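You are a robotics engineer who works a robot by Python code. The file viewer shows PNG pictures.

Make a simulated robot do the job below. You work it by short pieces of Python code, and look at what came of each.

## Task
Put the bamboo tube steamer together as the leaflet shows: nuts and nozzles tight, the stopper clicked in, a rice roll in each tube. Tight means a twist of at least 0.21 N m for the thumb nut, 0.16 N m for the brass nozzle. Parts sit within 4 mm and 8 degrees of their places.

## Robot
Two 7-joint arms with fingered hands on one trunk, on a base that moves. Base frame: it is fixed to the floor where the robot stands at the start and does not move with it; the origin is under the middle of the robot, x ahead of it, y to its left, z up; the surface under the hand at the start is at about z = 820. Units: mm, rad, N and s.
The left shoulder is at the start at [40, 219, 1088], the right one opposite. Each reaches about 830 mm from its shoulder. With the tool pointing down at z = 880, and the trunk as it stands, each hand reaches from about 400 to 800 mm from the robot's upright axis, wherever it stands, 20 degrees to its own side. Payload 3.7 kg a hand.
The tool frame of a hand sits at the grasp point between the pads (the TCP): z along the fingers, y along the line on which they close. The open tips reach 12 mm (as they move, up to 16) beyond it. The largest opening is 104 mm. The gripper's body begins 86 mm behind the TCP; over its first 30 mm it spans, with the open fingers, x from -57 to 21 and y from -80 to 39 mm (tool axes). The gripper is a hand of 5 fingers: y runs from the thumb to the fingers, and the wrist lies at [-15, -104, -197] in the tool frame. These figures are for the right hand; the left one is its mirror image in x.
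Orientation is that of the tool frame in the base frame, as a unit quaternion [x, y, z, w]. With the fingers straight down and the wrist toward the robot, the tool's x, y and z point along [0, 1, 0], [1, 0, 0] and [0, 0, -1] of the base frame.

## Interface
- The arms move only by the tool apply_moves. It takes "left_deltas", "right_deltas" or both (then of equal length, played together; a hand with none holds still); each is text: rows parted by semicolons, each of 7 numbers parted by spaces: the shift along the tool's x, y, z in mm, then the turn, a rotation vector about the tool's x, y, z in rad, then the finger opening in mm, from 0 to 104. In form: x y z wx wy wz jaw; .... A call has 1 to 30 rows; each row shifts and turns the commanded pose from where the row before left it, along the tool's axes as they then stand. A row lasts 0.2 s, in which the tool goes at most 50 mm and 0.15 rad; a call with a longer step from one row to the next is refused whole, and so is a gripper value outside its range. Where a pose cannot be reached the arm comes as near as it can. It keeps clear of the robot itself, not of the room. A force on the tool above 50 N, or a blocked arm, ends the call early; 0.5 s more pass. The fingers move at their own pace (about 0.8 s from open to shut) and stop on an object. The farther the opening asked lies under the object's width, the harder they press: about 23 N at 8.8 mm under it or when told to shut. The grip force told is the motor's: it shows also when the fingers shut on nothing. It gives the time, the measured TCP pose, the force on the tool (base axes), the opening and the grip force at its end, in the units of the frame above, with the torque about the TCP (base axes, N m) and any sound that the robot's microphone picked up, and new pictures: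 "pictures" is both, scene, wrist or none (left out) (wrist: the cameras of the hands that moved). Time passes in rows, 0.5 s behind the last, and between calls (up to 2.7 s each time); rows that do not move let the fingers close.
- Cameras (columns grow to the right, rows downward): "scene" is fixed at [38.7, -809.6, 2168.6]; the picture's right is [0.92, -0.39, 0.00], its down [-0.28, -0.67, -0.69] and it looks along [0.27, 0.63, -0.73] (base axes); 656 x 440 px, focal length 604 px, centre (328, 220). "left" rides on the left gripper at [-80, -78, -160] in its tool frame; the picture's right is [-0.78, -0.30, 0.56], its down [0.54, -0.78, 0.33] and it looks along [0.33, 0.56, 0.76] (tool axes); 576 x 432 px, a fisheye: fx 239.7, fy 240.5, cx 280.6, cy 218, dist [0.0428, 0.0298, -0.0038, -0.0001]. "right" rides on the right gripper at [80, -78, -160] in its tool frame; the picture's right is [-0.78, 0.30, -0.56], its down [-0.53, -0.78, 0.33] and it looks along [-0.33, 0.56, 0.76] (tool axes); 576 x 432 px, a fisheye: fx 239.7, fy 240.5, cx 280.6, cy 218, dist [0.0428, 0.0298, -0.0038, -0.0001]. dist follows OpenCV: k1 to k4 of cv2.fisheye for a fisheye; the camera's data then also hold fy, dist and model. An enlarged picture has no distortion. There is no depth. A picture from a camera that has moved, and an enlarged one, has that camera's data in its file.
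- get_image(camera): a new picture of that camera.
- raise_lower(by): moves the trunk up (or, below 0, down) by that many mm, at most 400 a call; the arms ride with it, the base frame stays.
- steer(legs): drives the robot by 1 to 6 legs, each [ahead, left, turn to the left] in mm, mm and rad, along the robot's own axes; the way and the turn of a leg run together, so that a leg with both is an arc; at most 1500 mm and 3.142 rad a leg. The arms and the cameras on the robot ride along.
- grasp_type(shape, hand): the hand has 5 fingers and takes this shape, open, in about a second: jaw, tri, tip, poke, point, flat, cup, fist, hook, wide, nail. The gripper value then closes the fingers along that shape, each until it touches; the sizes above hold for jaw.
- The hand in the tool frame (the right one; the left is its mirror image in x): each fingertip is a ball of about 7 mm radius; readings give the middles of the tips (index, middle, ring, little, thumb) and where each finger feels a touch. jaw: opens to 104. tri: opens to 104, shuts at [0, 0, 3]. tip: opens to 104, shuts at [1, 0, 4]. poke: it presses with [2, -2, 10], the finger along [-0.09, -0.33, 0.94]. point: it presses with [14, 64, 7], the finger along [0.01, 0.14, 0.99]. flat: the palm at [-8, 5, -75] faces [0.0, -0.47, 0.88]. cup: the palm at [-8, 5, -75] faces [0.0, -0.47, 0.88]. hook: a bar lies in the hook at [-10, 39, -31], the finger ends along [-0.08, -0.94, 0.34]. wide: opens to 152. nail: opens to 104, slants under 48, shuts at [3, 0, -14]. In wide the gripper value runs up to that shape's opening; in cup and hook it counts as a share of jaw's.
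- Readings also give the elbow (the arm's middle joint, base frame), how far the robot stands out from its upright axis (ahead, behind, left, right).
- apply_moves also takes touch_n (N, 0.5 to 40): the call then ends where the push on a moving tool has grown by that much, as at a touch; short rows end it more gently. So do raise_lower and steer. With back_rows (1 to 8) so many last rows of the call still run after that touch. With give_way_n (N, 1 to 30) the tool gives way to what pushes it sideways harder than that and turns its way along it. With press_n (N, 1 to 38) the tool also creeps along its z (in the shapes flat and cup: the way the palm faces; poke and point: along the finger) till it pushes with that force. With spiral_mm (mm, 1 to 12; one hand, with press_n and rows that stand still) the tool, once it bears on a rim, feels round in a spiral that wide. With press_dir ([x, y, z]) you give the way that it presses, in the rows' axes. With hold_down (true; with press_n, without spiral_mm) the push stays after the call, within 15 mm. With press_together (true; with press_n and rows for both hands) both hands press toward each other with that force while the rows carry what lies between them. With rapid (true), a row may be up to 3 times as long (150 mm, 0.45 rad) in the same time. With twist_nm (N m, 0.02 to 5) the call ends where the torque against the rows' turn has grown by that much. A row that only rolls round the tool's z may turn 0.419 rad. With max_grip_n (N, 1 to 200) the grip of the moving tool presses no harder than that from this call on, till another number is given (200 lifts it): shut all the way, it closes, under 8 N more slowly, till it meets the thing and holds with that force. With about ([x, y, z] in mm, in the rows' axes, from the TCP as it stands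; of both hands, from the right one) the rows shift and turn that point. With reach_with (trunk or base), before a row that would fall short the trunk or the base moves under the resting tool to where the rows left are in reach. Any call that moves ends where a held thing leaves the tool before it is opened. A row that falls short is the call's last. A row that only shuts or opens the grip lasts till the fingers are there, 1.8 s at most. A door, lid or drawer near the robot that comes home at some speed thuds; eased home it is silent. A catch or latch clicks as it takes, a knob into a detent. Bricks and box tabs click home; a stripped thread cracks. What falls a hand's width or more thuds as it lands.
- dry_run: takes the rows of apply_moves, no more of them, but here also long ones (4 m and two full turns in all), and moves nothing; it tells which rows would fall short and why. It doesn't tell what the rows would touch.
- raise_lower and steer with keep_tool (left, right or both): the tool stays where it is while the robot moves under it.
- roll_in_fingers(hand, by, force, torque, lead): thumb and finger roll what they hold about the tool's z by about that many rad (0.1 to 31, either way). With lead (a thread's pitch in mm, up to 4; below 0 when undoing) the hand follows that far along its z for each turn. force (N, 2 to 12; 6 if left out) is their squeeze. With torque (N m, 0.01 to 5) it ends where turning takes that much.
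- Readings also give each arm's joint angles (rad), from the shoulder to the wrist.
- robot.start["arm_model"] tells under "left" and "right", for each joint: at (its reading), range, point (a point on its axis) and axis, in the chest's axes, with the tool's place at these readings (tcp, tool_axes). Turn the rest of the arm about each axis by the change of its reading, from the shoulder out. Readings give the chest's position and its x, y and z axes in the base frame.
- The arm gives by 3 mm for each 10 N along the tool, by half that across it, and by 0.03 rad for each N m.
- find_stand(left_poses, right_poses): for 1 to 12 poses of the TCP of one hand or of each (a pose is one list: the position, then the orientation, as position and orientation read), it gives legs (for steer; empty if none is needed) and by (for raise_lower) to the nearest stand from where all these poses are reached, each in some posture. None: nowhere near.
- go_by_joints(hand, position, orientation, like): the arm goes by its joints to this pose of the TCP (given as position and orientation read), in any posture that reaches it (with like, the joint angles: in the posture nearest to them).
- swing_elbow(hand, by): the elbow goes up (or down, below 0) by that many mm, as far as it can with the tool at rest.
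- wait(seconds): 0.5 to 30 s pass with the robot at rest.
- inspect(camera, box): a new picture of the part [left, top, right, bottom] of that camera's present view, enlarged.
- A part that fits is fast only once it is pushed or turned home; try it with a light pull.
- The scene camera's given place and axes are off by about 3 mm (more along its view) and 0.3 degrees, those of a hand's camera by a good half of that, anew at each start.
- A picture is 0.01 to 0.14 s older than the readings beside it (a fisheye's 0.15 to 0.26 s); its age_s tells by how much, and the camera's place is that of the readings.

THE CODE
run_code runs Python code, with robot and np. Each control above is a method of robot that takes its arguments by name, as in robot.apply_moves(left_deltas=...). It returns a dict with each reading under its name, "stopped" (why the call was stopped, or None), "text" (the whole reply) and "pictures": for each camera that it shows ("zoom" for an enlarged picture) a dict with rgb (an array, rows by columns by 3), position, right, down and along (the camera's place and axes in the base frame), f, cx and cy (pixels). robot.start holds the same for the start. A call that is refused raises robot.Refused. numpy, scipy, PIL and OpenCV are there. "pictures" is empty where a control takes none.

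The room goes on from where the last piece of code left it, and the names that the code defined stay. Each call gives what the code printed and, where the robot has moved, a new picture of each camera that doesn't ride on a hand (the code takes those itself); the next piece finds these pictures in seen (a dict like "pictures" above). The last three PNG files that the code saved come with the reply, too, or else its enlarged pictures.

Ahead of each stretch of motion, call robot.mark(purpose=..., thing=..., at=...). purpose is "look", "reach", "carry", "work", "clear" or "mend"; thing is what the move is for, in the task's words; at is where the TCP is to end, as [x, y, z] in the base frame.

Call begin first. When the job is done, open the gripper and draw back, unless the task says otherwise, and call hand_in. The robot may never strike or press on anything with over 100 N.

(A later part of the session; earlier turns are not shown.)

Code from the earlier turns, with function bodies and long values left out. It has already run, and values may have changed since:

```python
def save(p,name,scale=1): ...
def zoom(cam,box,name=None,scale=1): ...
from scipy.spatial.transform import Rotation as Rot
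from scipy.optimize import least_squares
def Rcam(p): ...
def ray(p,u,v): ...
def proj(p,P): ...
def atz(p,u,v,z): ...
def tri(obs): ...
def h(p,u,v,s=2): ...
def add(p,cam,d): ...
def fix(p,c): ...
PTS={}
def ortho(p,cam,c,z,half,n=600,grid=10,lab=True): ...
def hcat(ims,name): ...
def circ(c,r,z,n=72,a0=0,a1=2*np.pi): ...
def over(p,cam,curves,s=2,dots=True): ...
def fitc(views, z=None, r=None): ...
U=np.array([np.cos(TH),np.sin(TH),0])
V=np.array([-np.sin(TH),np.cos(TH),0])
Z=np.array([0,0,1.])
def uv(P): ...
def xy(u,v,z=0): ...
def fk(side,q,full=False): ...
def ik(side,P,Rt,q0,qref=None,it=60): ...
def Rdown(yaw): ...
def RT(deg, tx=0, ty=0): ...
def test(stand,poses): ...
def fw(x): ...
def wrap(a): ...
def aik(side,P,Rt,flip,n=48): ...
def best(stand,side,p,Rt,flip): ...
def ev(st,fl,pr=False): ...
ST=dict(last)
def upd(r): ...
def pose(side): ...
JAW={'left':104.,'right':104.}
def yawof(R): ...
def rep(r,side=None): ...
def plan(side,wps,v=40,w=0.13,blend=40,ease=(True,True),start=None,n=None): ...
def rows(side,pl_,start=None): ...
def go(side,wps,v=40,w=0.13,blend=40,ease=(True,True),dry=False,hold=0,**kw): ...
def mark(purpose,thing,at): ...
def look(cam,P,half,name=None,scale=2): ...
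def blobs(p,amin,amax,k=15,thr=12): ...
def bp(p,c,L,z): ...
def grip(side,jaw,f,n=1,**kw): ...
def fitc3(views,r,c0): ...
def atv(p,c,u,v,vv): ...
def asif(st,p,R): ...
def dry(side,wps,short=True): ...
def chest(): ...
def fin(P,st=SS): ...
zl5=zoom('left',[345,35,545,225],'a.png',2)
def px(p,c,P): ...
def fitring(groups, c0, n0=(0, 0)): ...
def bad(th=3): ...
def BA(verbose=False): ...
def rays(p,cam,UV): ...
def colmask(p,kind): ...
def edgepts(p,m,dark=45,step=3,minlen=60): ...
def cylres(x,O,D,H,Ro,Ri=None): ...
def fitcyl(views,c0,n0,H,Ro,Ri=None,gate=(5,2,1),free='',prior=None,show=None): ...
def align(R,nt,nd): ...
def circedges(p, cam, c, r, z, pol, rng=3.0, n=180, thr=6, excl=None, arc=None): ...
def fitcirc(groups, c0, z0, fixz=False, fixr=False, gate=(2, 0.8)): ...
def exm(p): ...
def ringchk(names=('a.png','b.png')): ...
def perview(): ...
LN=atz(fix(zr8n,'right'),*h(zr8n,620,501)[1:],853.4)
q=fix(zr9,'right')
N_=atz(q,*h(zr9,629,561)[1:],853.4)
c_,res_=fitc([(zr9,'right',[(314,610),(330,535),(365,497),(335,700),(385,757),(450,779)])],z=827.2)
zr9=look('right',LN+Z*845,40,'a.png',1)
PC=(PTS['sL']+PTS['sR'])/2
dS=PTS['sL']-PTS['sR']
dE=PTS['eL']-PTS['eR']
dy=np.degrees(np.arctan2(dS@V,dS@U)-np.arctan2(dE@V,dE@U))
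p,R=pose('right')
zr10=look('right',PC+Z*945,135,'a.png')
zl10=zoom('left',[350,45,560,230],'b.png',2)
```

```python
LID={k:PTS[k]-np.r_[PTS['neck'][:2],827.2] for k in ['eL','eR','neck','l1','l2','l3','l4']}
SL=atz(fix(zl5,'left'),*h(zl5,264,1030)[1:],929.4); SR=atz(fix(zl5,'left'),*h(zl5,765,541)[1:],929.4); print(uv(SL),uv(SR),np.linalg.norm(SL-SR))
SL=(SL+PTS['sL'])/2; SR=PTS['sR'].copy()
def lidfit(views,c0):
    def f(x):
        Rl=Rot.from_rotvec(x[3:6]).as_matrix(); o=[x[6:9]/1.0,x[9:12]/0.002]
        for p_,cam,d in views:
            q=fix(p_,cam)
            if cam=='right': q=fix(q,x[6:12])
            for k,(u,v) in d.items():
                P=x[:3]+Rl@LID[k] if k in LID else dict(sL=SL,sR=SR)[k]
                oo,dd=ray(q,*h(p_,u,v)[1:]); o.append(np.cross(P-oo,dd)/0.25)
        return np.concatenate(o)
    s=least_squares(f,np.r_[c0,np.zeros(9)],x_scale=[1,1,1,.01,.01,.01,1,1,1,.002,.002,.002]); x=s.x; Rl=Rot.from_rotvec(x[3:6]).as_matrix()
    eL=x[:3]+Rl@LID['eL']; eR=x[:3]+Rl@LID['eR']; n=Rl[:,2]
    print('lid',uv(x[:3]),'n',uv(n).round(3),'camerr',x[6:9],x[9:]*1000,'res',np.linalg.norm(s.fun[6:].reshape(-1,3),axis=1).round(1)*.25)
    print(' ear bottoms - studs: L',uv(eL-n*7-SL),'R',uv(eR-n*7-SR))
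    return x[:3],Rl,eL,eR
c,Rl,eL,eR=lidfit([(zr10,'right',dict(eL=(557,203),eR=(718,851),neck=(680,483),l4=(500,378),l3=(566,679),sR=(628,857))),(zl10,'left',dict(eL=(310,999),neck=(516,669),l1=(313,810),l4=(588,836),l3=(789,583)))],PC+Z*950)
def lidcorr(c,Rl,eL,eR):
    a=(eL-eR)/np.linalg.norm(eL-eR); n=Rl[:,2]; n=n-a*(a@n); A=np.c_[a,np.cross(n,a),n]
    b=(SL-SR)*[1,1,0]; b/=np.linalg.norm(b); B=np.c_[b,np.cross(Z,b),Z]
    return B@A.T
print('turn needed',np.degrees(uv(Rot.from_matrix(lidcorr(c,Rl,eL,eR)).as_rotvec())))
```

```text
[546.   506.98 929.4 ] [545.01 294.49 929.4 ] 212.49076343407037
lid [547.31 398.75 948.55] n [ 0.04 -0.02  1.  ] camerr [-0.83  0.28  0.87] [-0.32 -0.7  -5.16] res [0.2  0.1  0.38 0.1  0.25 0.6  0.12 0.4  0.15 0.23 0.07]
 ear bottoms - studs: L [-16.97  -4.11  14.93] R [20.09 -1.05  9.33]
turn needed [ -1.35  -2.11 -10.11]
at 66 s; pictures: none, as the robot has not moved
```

```python
def lidmove(c,Rl,eL,eR,gap,v=8,w=0.06,**kw):
    p,R=pose('right'); Q=lidcorr(c,Rl,eL,eR); m=(eL+eR)/2; tgt=(SL+SR)/2+Z*(7+gap)
    return go('right',[(tgt+Q@(p-m),Q@R)],v=v,w=w,**kw)
lidmove(c,Rl,eL,eR,5)
print(ST['right_fingertips'])
zr10=look('right',PC+Z*940,125,'a.png'); zl10=zoom('left',[350,60,560,230],'b.png',2)
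```

```text
t 66.8 stopped: None
  > right joints allow a turn about the tool's z of: [1.396, -2.443]
  right uvz [540.61 404.05 958.6 ] yaw 49.1 zax [ 0.04 -0.03 -1.  ] F [ 0.27 -0.9  -5.7 ] T [0.02 0.01 0.01] w 16.0 g 18.4
    q [1.529, 0.017, -1.744, 1.923, 0.822, -1.243, 1.309] elbow [ 585.   48. 1203.]
     right_touch [[4.6, 9.0, 4.4], [-9.0, 12.1, 4.2], None, None, [-1.6, -9.1, 2.1]]
[[8.4, 10.4, 3.4], [-9.0, 17.5, 4.0], [-25.8, -4.1, -66.0], [-36.4, -4.4, -69.5], [-0.3, -14.4, 1.6]]
at 67 s; pictures: scene, a.png, b.png
```

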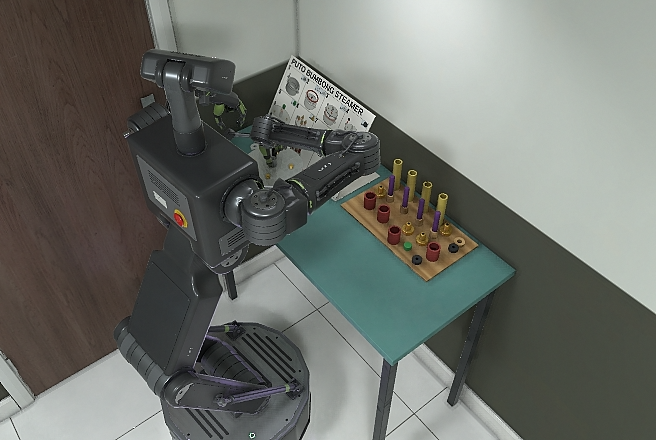

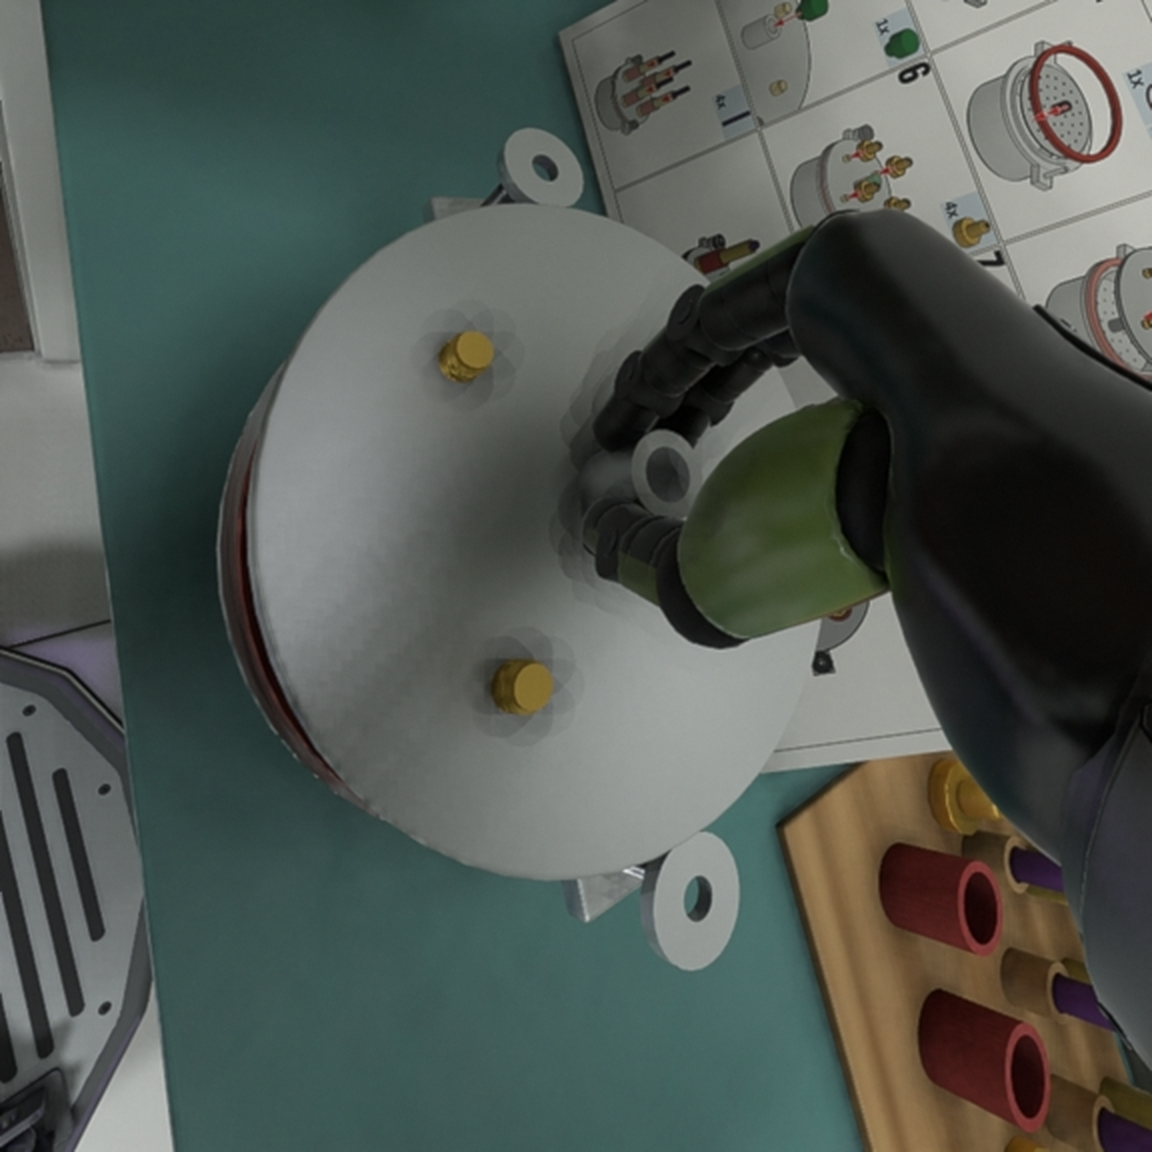

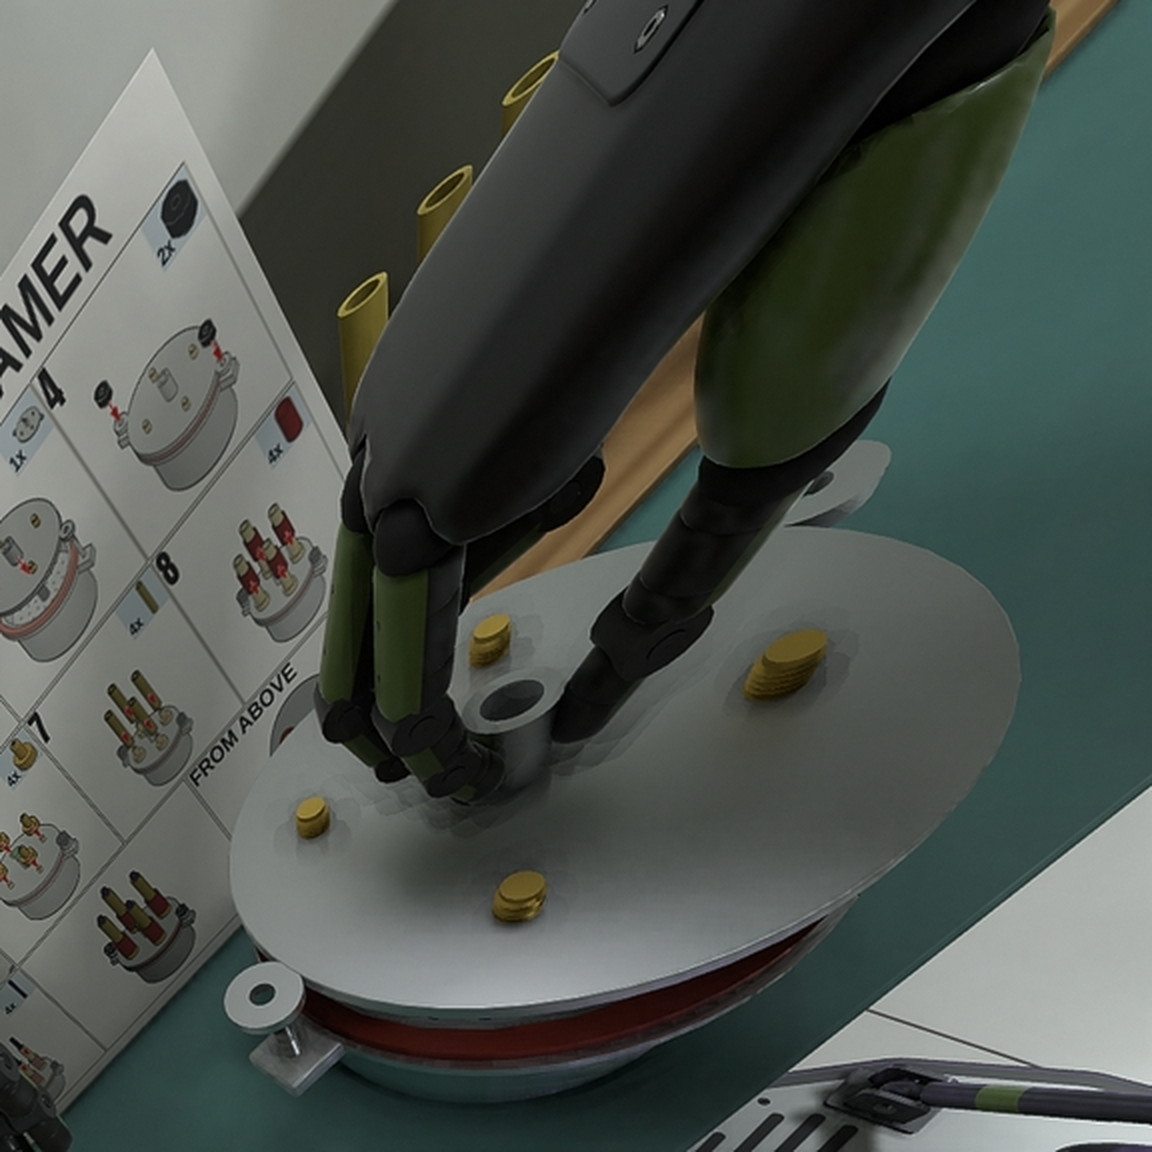

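```python
c,Rl,eL,eR=lidfit([(zr10,'right',dict(eL=(545,167),eR=(698,898),neck=(669,473),l4=(474,349),l3=(533,688))),(zl10,'left',dict(eL=(262,994),neck=(512,700),l1=(311,807),l4=(522,886),l3=(795,646),l2=(491,627)))],PC+Z*941)
print('turn needed',np.degrees(uv(Rot.from_matrix(lidcorr(c,Rl,eL,eR)).as_rotvec())))
z1=look('left',SL,25); z2=look('right',SR,25); z3=look('right',SL,25); z4=look('scene',SL,30)
def marks(z,cam,S,e): 
    return over(z,cam,[circ(S,4,929.4,24),circ(S,4,897,24),circ(S,4,913,24),circ(e,5,e[2],24)],s=1)
hcat([marks(z1,'left',SL,eL),marks(z3,'right',SL,eL),marks(z2,'right',SR,eR)],'a.png'); save(z4,'b.png')
```

```text
lid [545.35 401.9  942.17] n [0.01 0.01 1.  ] camerr [-0.4   0.42 -0.08] [ 1.91 -1.75 -5.34] res [0.45 0.45 0.17 0.3  0.03 0.35 0.38 0.15 0.42 0.5  0.47]
 ear bottoms - studs: L [4.47 0.28 5.17] R [-4.93  0.47  6.32]
turn needed [ 0.29 -0.69  2.55]
at 67 s; pictures: a.png, b.png
```

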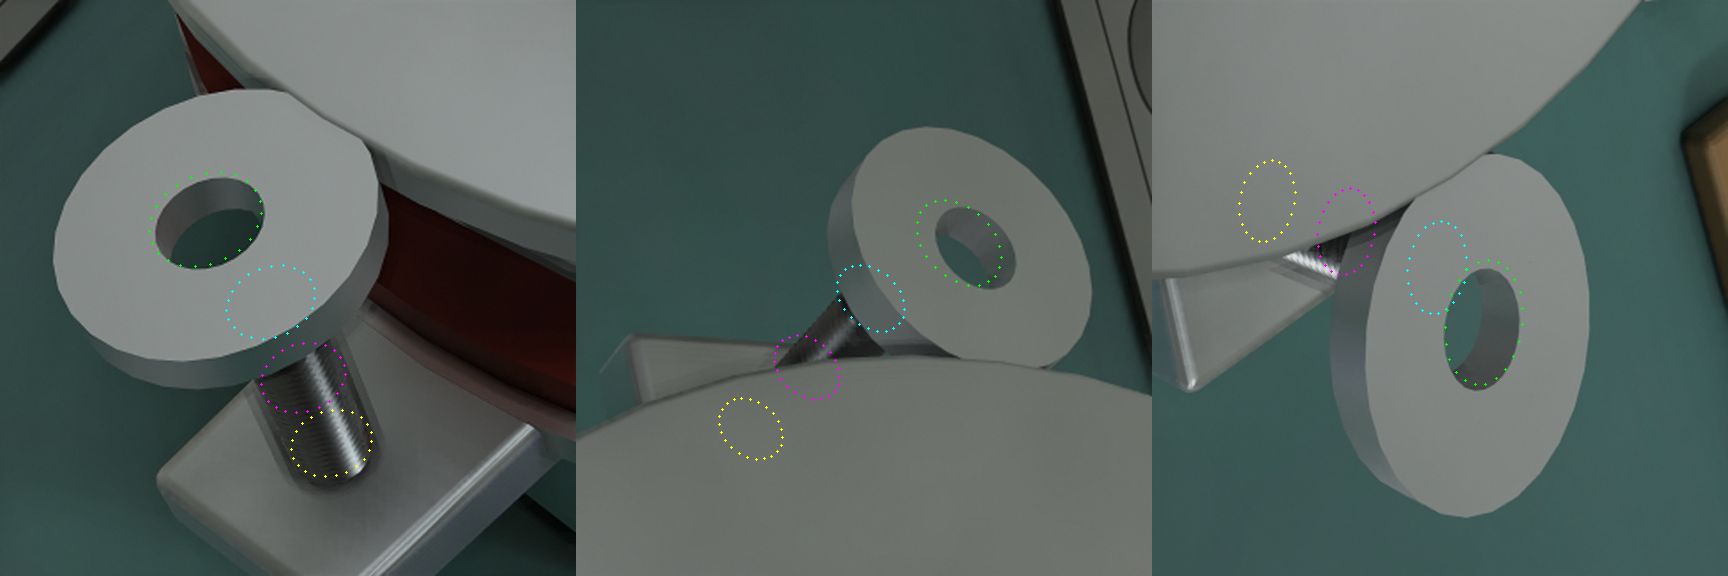

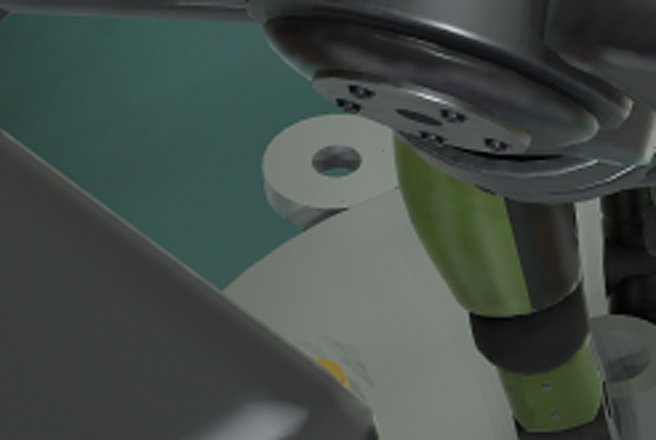

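```python
lidmove(c,Rl,eL,eR,2.5,v=3,w=0.015,ease=(False,False))
print(ST['right_fingertips'])
def lidlook():
    global zr10,zl10,z1,z2,z3
    zr10=look('right',PC+Z*940,125); zl10=zoom('left',[350,60,560,230])
    z1=look('left',SL,25); z2=look('right',SR,25); z3=look('right',SL,25)
    hcat([over(z,cm,[circ(S,4,929.4,24),circ(S,4,897,24),circ(S,4,913,24),circ(S,4.8,938.9,24)],s=1) for z,cm,S in [(z1,'left',SL),(z3,'right',SL),(z2,'right',SR)]],'c.png')
    save(zr10,'a.png',2); save(zl10,'b.png',2)
lidlook()
```

```text
t 68.0 stopped: None
  > right joints allow a turn about the tool's z of: [1.396, -2.443]
  right uvz [539.53 403.51 956.  ] yaw 51.4 zax [ 0.04 -0.02 -1.  ] F [ 0.18 -0.47 -5.4 ] T [-0.    0.03  0.01] w 16.1 g 18.4
    q [1.522, 0.028, -1.756, 1.93, 0.803, -1.213, 1.283] elbow [ 584.   48. 1200.]
     right_touch [[4.9, 8.1, 3.2], [-8.1, 12.0, 3.3], None, None, [-0.7, -9.1, 2.1]]
[[8.4, 10.4, 3.4], [-9.2, 15.3, 3.7], [-25.8, -4.1, -66.0], [-36.4, -4.4, -69.5], [-0.3, -14.4, 1.6]]
at 68 s; pictures: scene, c.png, a.png, b.png
```

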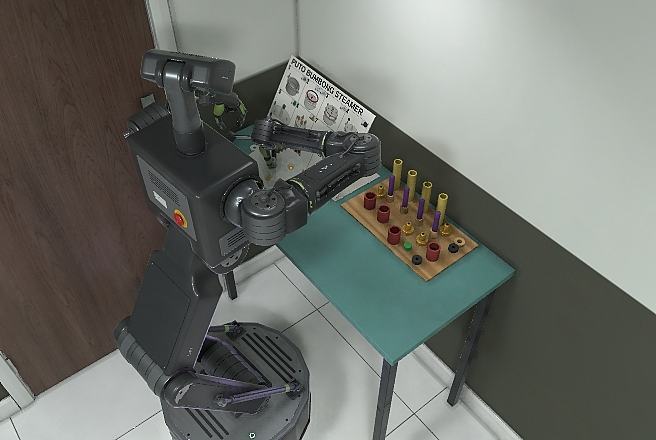

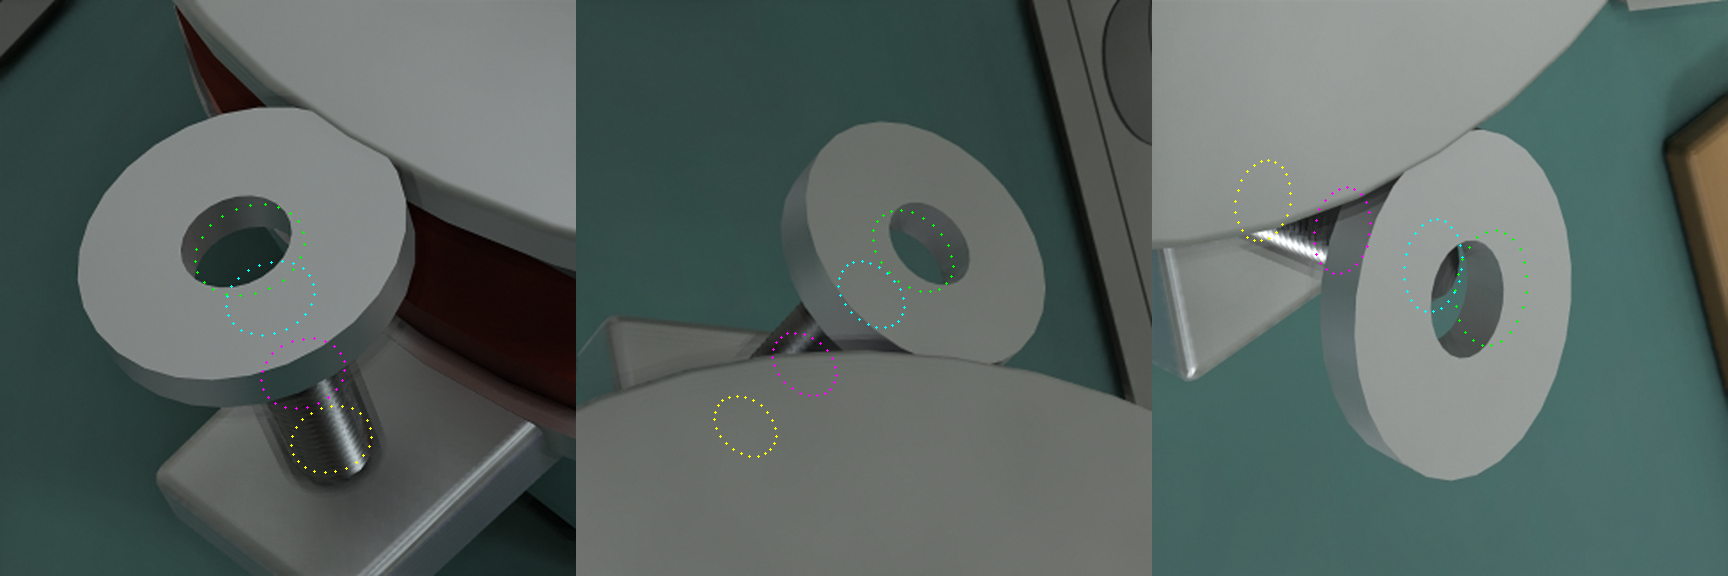

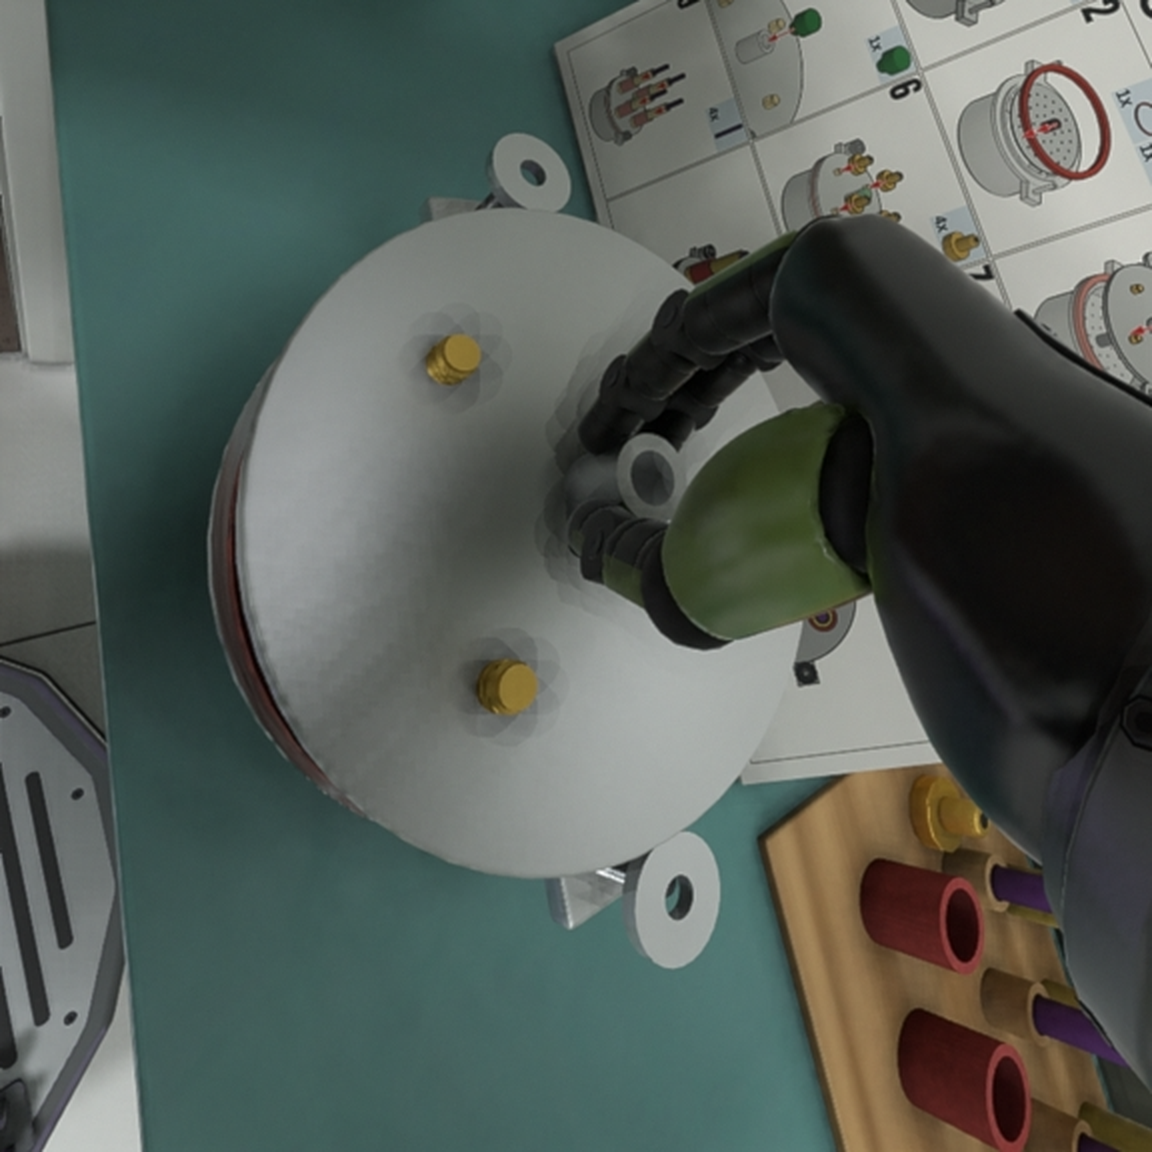

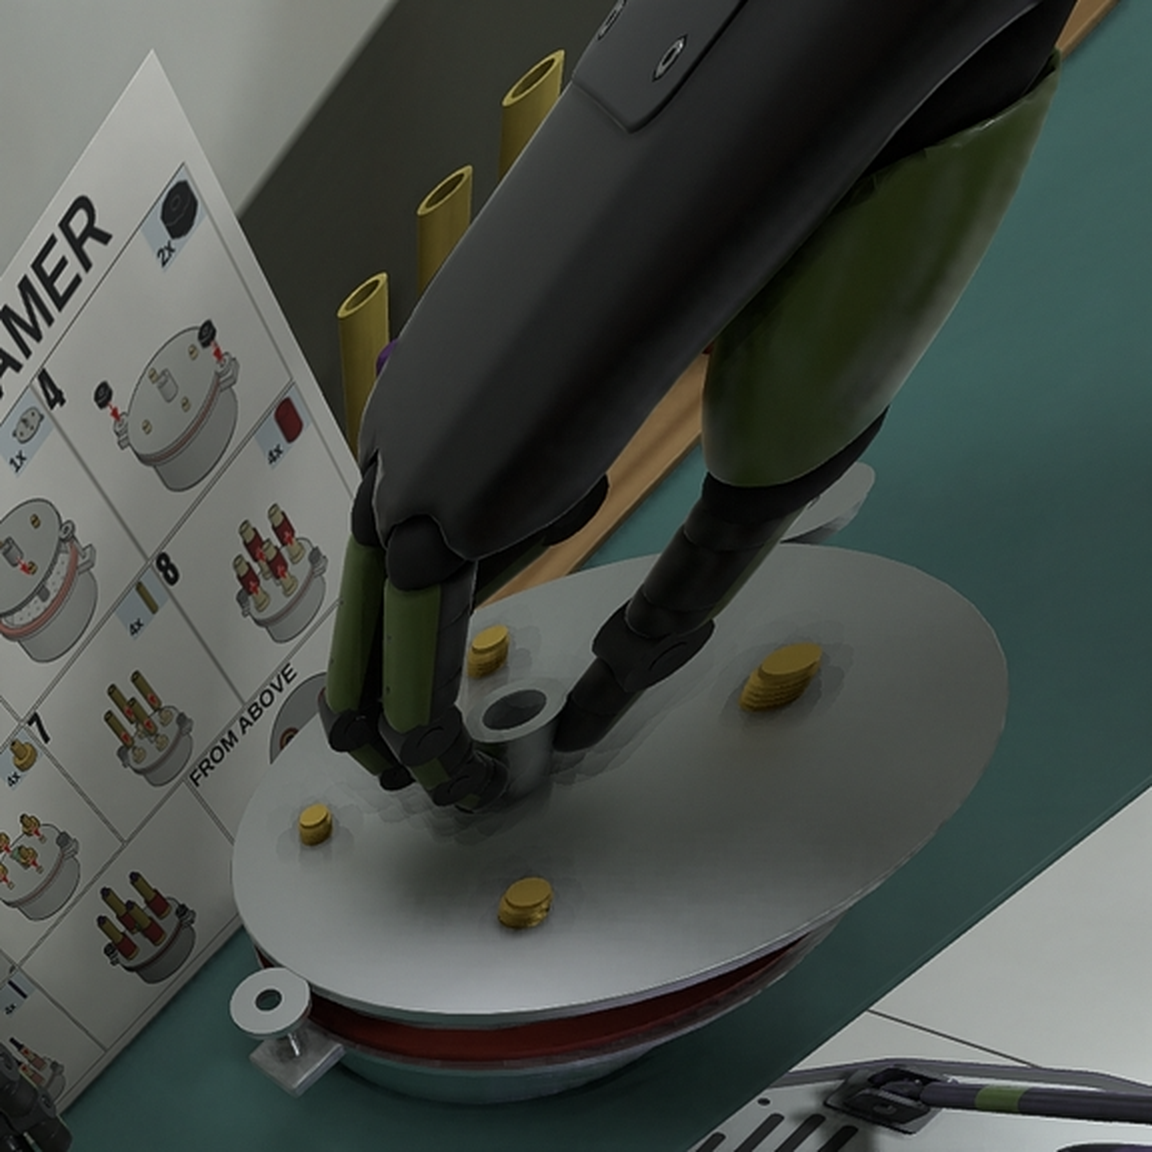

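```python
def d2(u,v): return (2*u+.5,2*v+.5)
c,Rl,eL,eR=lidfit([(z3,'right',dict(eL=d2(353,243))),(z2,'right',dict(eR=d2(315,299))),(z1,'left',dict(eL=d2(236,242))),(zr10,'right',dict(neck=(653,476),l4=(461,351),l3=(517,688))),(zl10,'left',dict(neck=(514,710),l1=(314,814),l4=(528,892),l3=(790,661),l2=(490,638)))],PC+Z*939)
print('turn needed',np.degrees(uv(Rot.from_matrix(lidcorr(c,Rl,eL,eR)).as_rotvec())))
for z,cm,u,v,e,S in [(z1,'left',236,242,eL,SL),(z3,'right',353,243,eL,SL),(z2,'right',315,299,eR,SR)]: print(cm,uv(atz(fix(z,cm),u,v,e[2])-S))
```

```text
lid [544.7  401.62 938.67] n [-0.   -0.01  1.  ] camerr [-0.33  0.86  0.75] [0.23 0.21 0.42] res [0.2  0.07 0.15 0.12 0.4  0.3  0.15 0.25 0.07 0.25 0.12]
 ear bottoms - studs: L [1.62 0.16 2.82] R [-3.17  0.17  1.67]
turn needed [-0.31  0.1   1.3 ]
left [1.43 0.12 9.82]
right [1.97 1.04 9.82]
right [-2.74  0.09  8.67]
at 68 s; pictures: none, as the robot has not moved
```

```python
p,R=pose('right'); Q=Rot.from_rotvec(Z*np.radians(1.6)).as_matrix(); m=(eL+eR)/2
a=m+xy(0.7,-0.3,0)+Q@(p-m)
go('right',[(a,Q@R),(a-Z*0.5,),(a-Z*6,),(a-Z*34,)],v=[2,0.3,2,5],w=0.015,blend=0.1,ease=(False,False),touch_n=4)
lidlook()
```

```text
t 71.2 stopped: stopped in row 12 (right hand): the force on the tool changed by as much as was asked; the commanded pose now lies on the row's line, as far along as the tool got
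  > right joints allow a turn about the tool's z of: [1.396, -0.698]
  > stopped in row 12 (right hand): the force on the tool changed by as much as was asked; the commanded pose now lies on the row's line, as far along as the tool got
  right uvz [542.03 403.55 926.  ] yaw 53.2 zax [ 0.05 -0.02 -1.  ] F [-0.39  0.11 -3.5 ] T [-0.    0.03 -0.03] w 16.8 g 18.5
    q [1.477, 0.033, -1.817, 1.908, 0.73, -1.152, 1.278] elbow [ 583.   43. 1184.]
     right_touch [[5.0, 8.0, 2.9], [-8.2, 12.3, 2.7], None, None, [-1.0, -9.7, 2.4]]
at 71 s; pictures: scene, c.png, a.png, b.png
```

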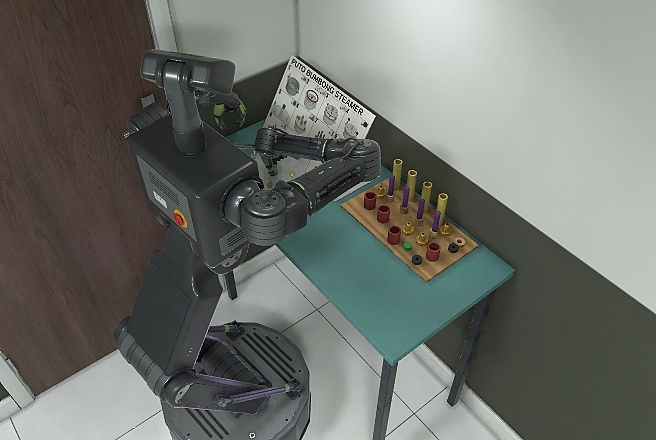

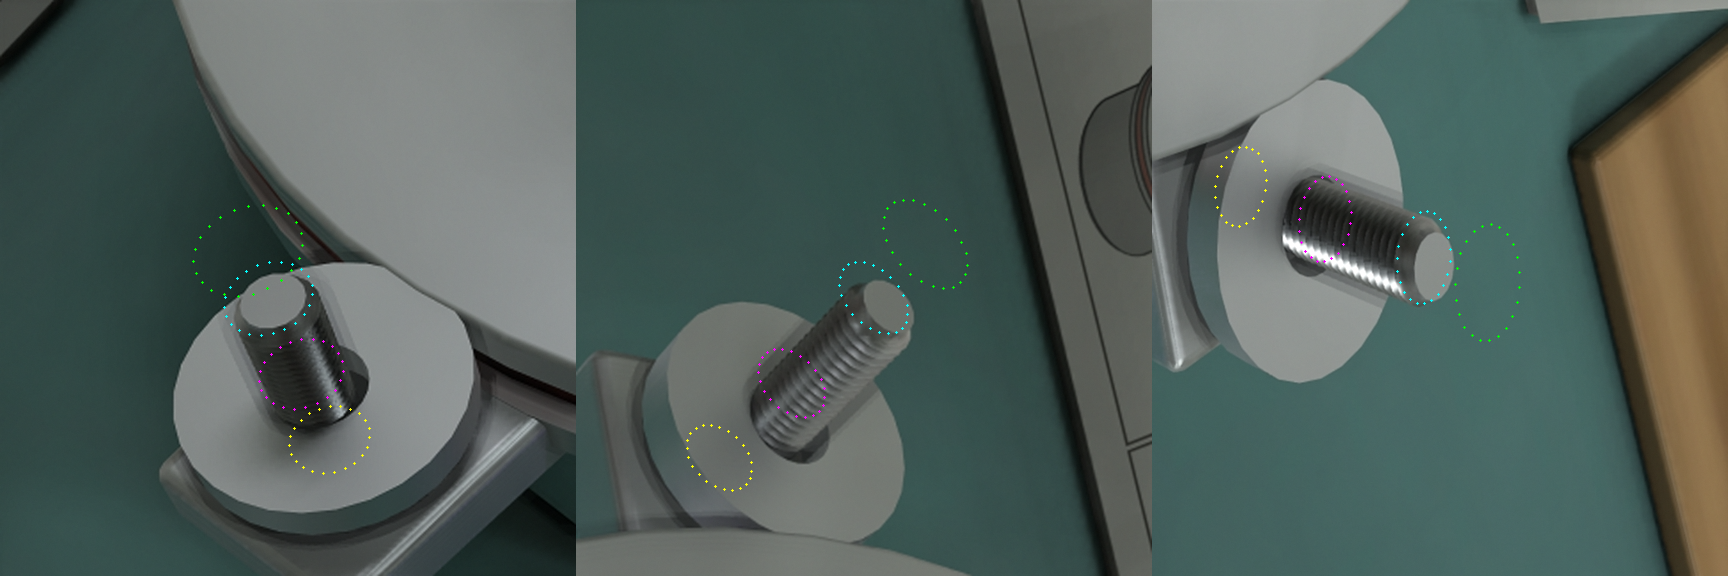

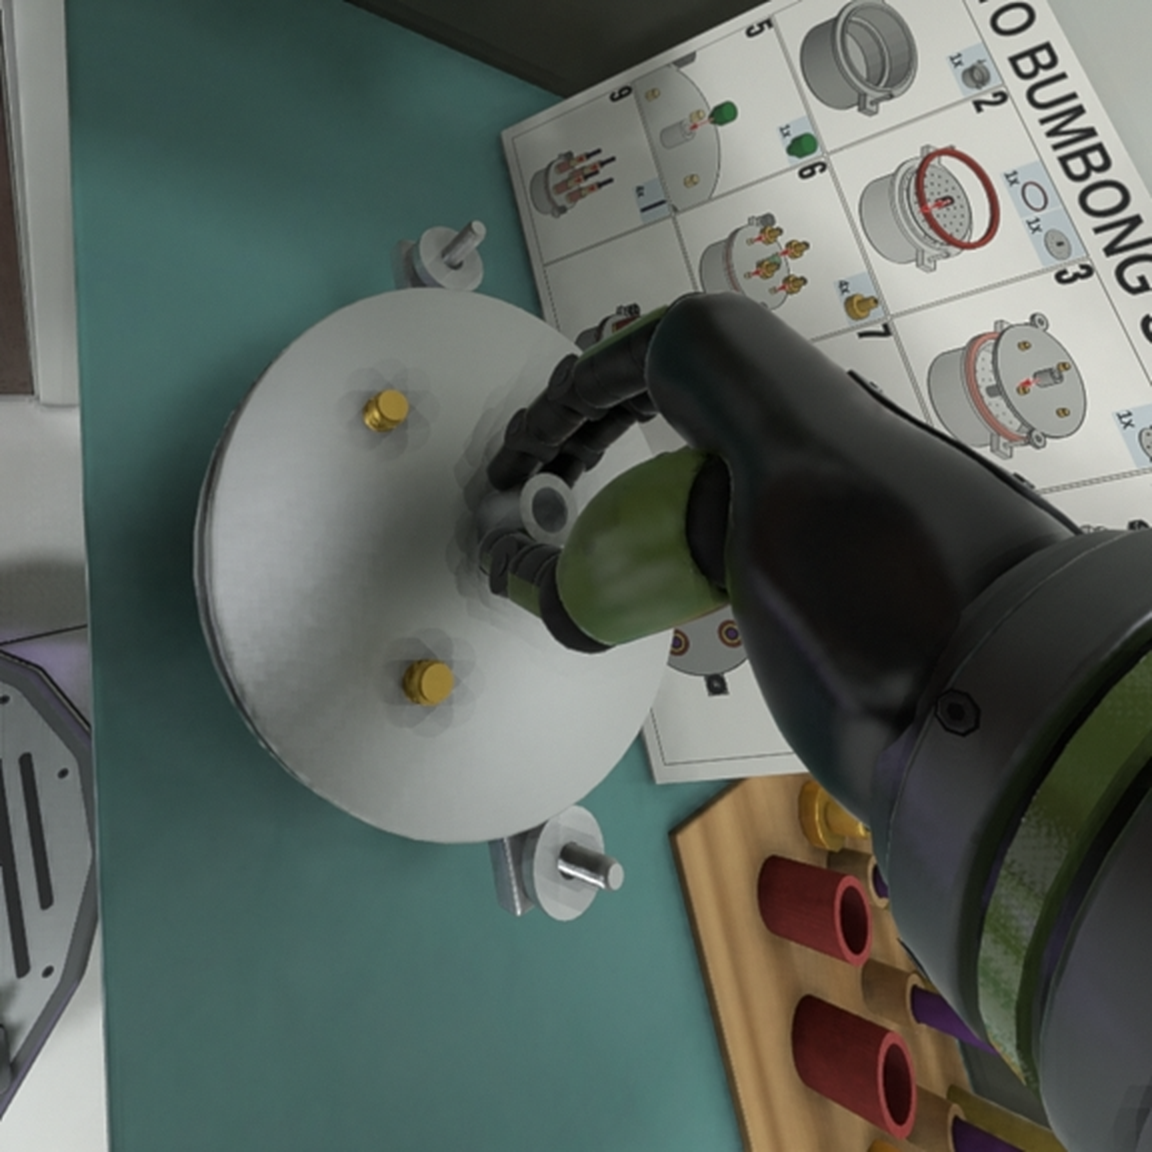

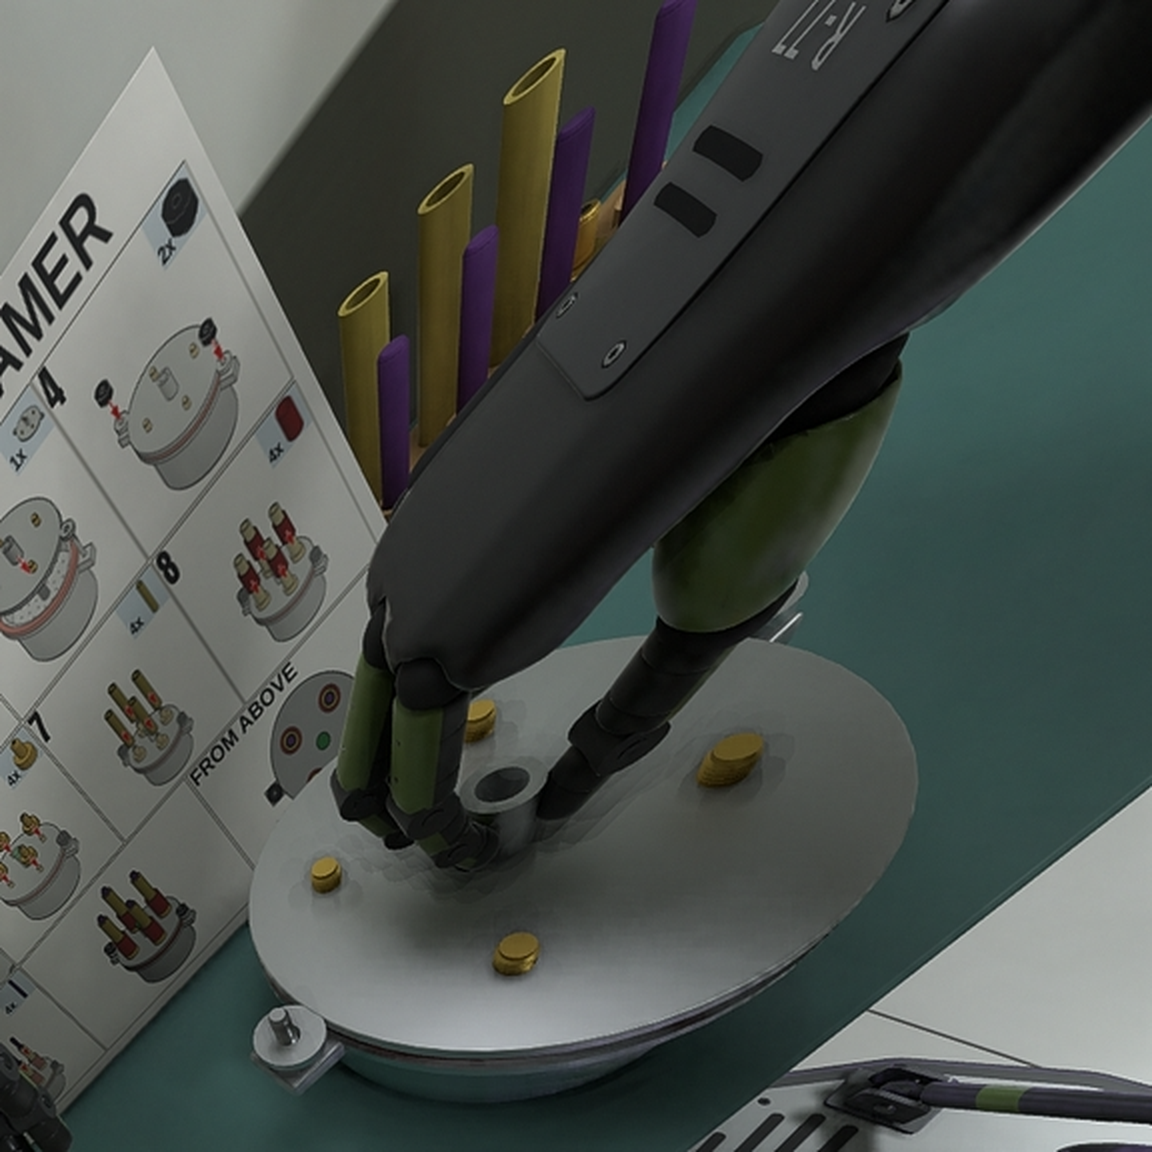

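```python
p,R=pose('right')
mark('clear','lid',p+Z*70)
grip('right',42,18)
go('right',[(p+Z*35,R,46),(xy(560,370,1005),RT(45),60)],v=[18,30],blend=20)
mark('reach','thumb nut',PTS['A']-Z*3)
r=robot.grasp_type(shape='tip',hand='right'); upd(r); JAW['right']=104; print(ST['right_fingertips'])
zr11=look('right',PC+Z*915,135,'a.png'); zl11=zoom('left',[350,30,560,230],'b.png',2)
zs11=look('scene',pose('right')[0]+Z*50,130,'c.png')
```

```text
t 72.7 stopped: None
  > right joints allow a turn about the tool's z of: [1.396, -0.698]
  right uvz [542.33 403.88 925.9 ] yaw 53.2 zax [ 0.05 -0.02 -1.  ] F [ 0.23 -0.68 -0.6 ] T [ 0.03 -0.01  0.04] w 40.7 g 0.0
    q [1.477, 0.033, -1.819, 1.906, 0.728, -1.15, 1.276] elbow [ 583.   45. 1187.]
     right_mean force [0.04, 0.14, -0.51]
    tips [[8.6, 27.8, 4.0], [-9.1, 28.2, 4.0], [-24.4, -7.7, -55.7], [-36.0, -9.4, -63.2], [0.1, -29.0, 3.2]]
t 74.3 stopped: None
  > right joints allow a turn about the tool's z of: [1.92, -3.142]
  right uvz [ 561.69  369.51 1004.9 ] yaw 44.8 zax [ 0.  0. -1.] F [ 0.02 -1.04 -0.1 ] T [ 0.01 -0.    0.  ] w 59.6 g 0.1
    q [1.602, 0.155, -1.658, 2.011, 0.937, -1.265, 1.302] elbow [ 590.    5. 1231.]
[[1.6, 54.7, 4.4], [-8.6, -4.6, -45.8], [-25.0, -6.5, -55.3], [-36.3, -8.4, -62.1], [0.6, -58.8, 1.8]]
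at 77 s; pictures: scene, a.png, b.png, c.png
```

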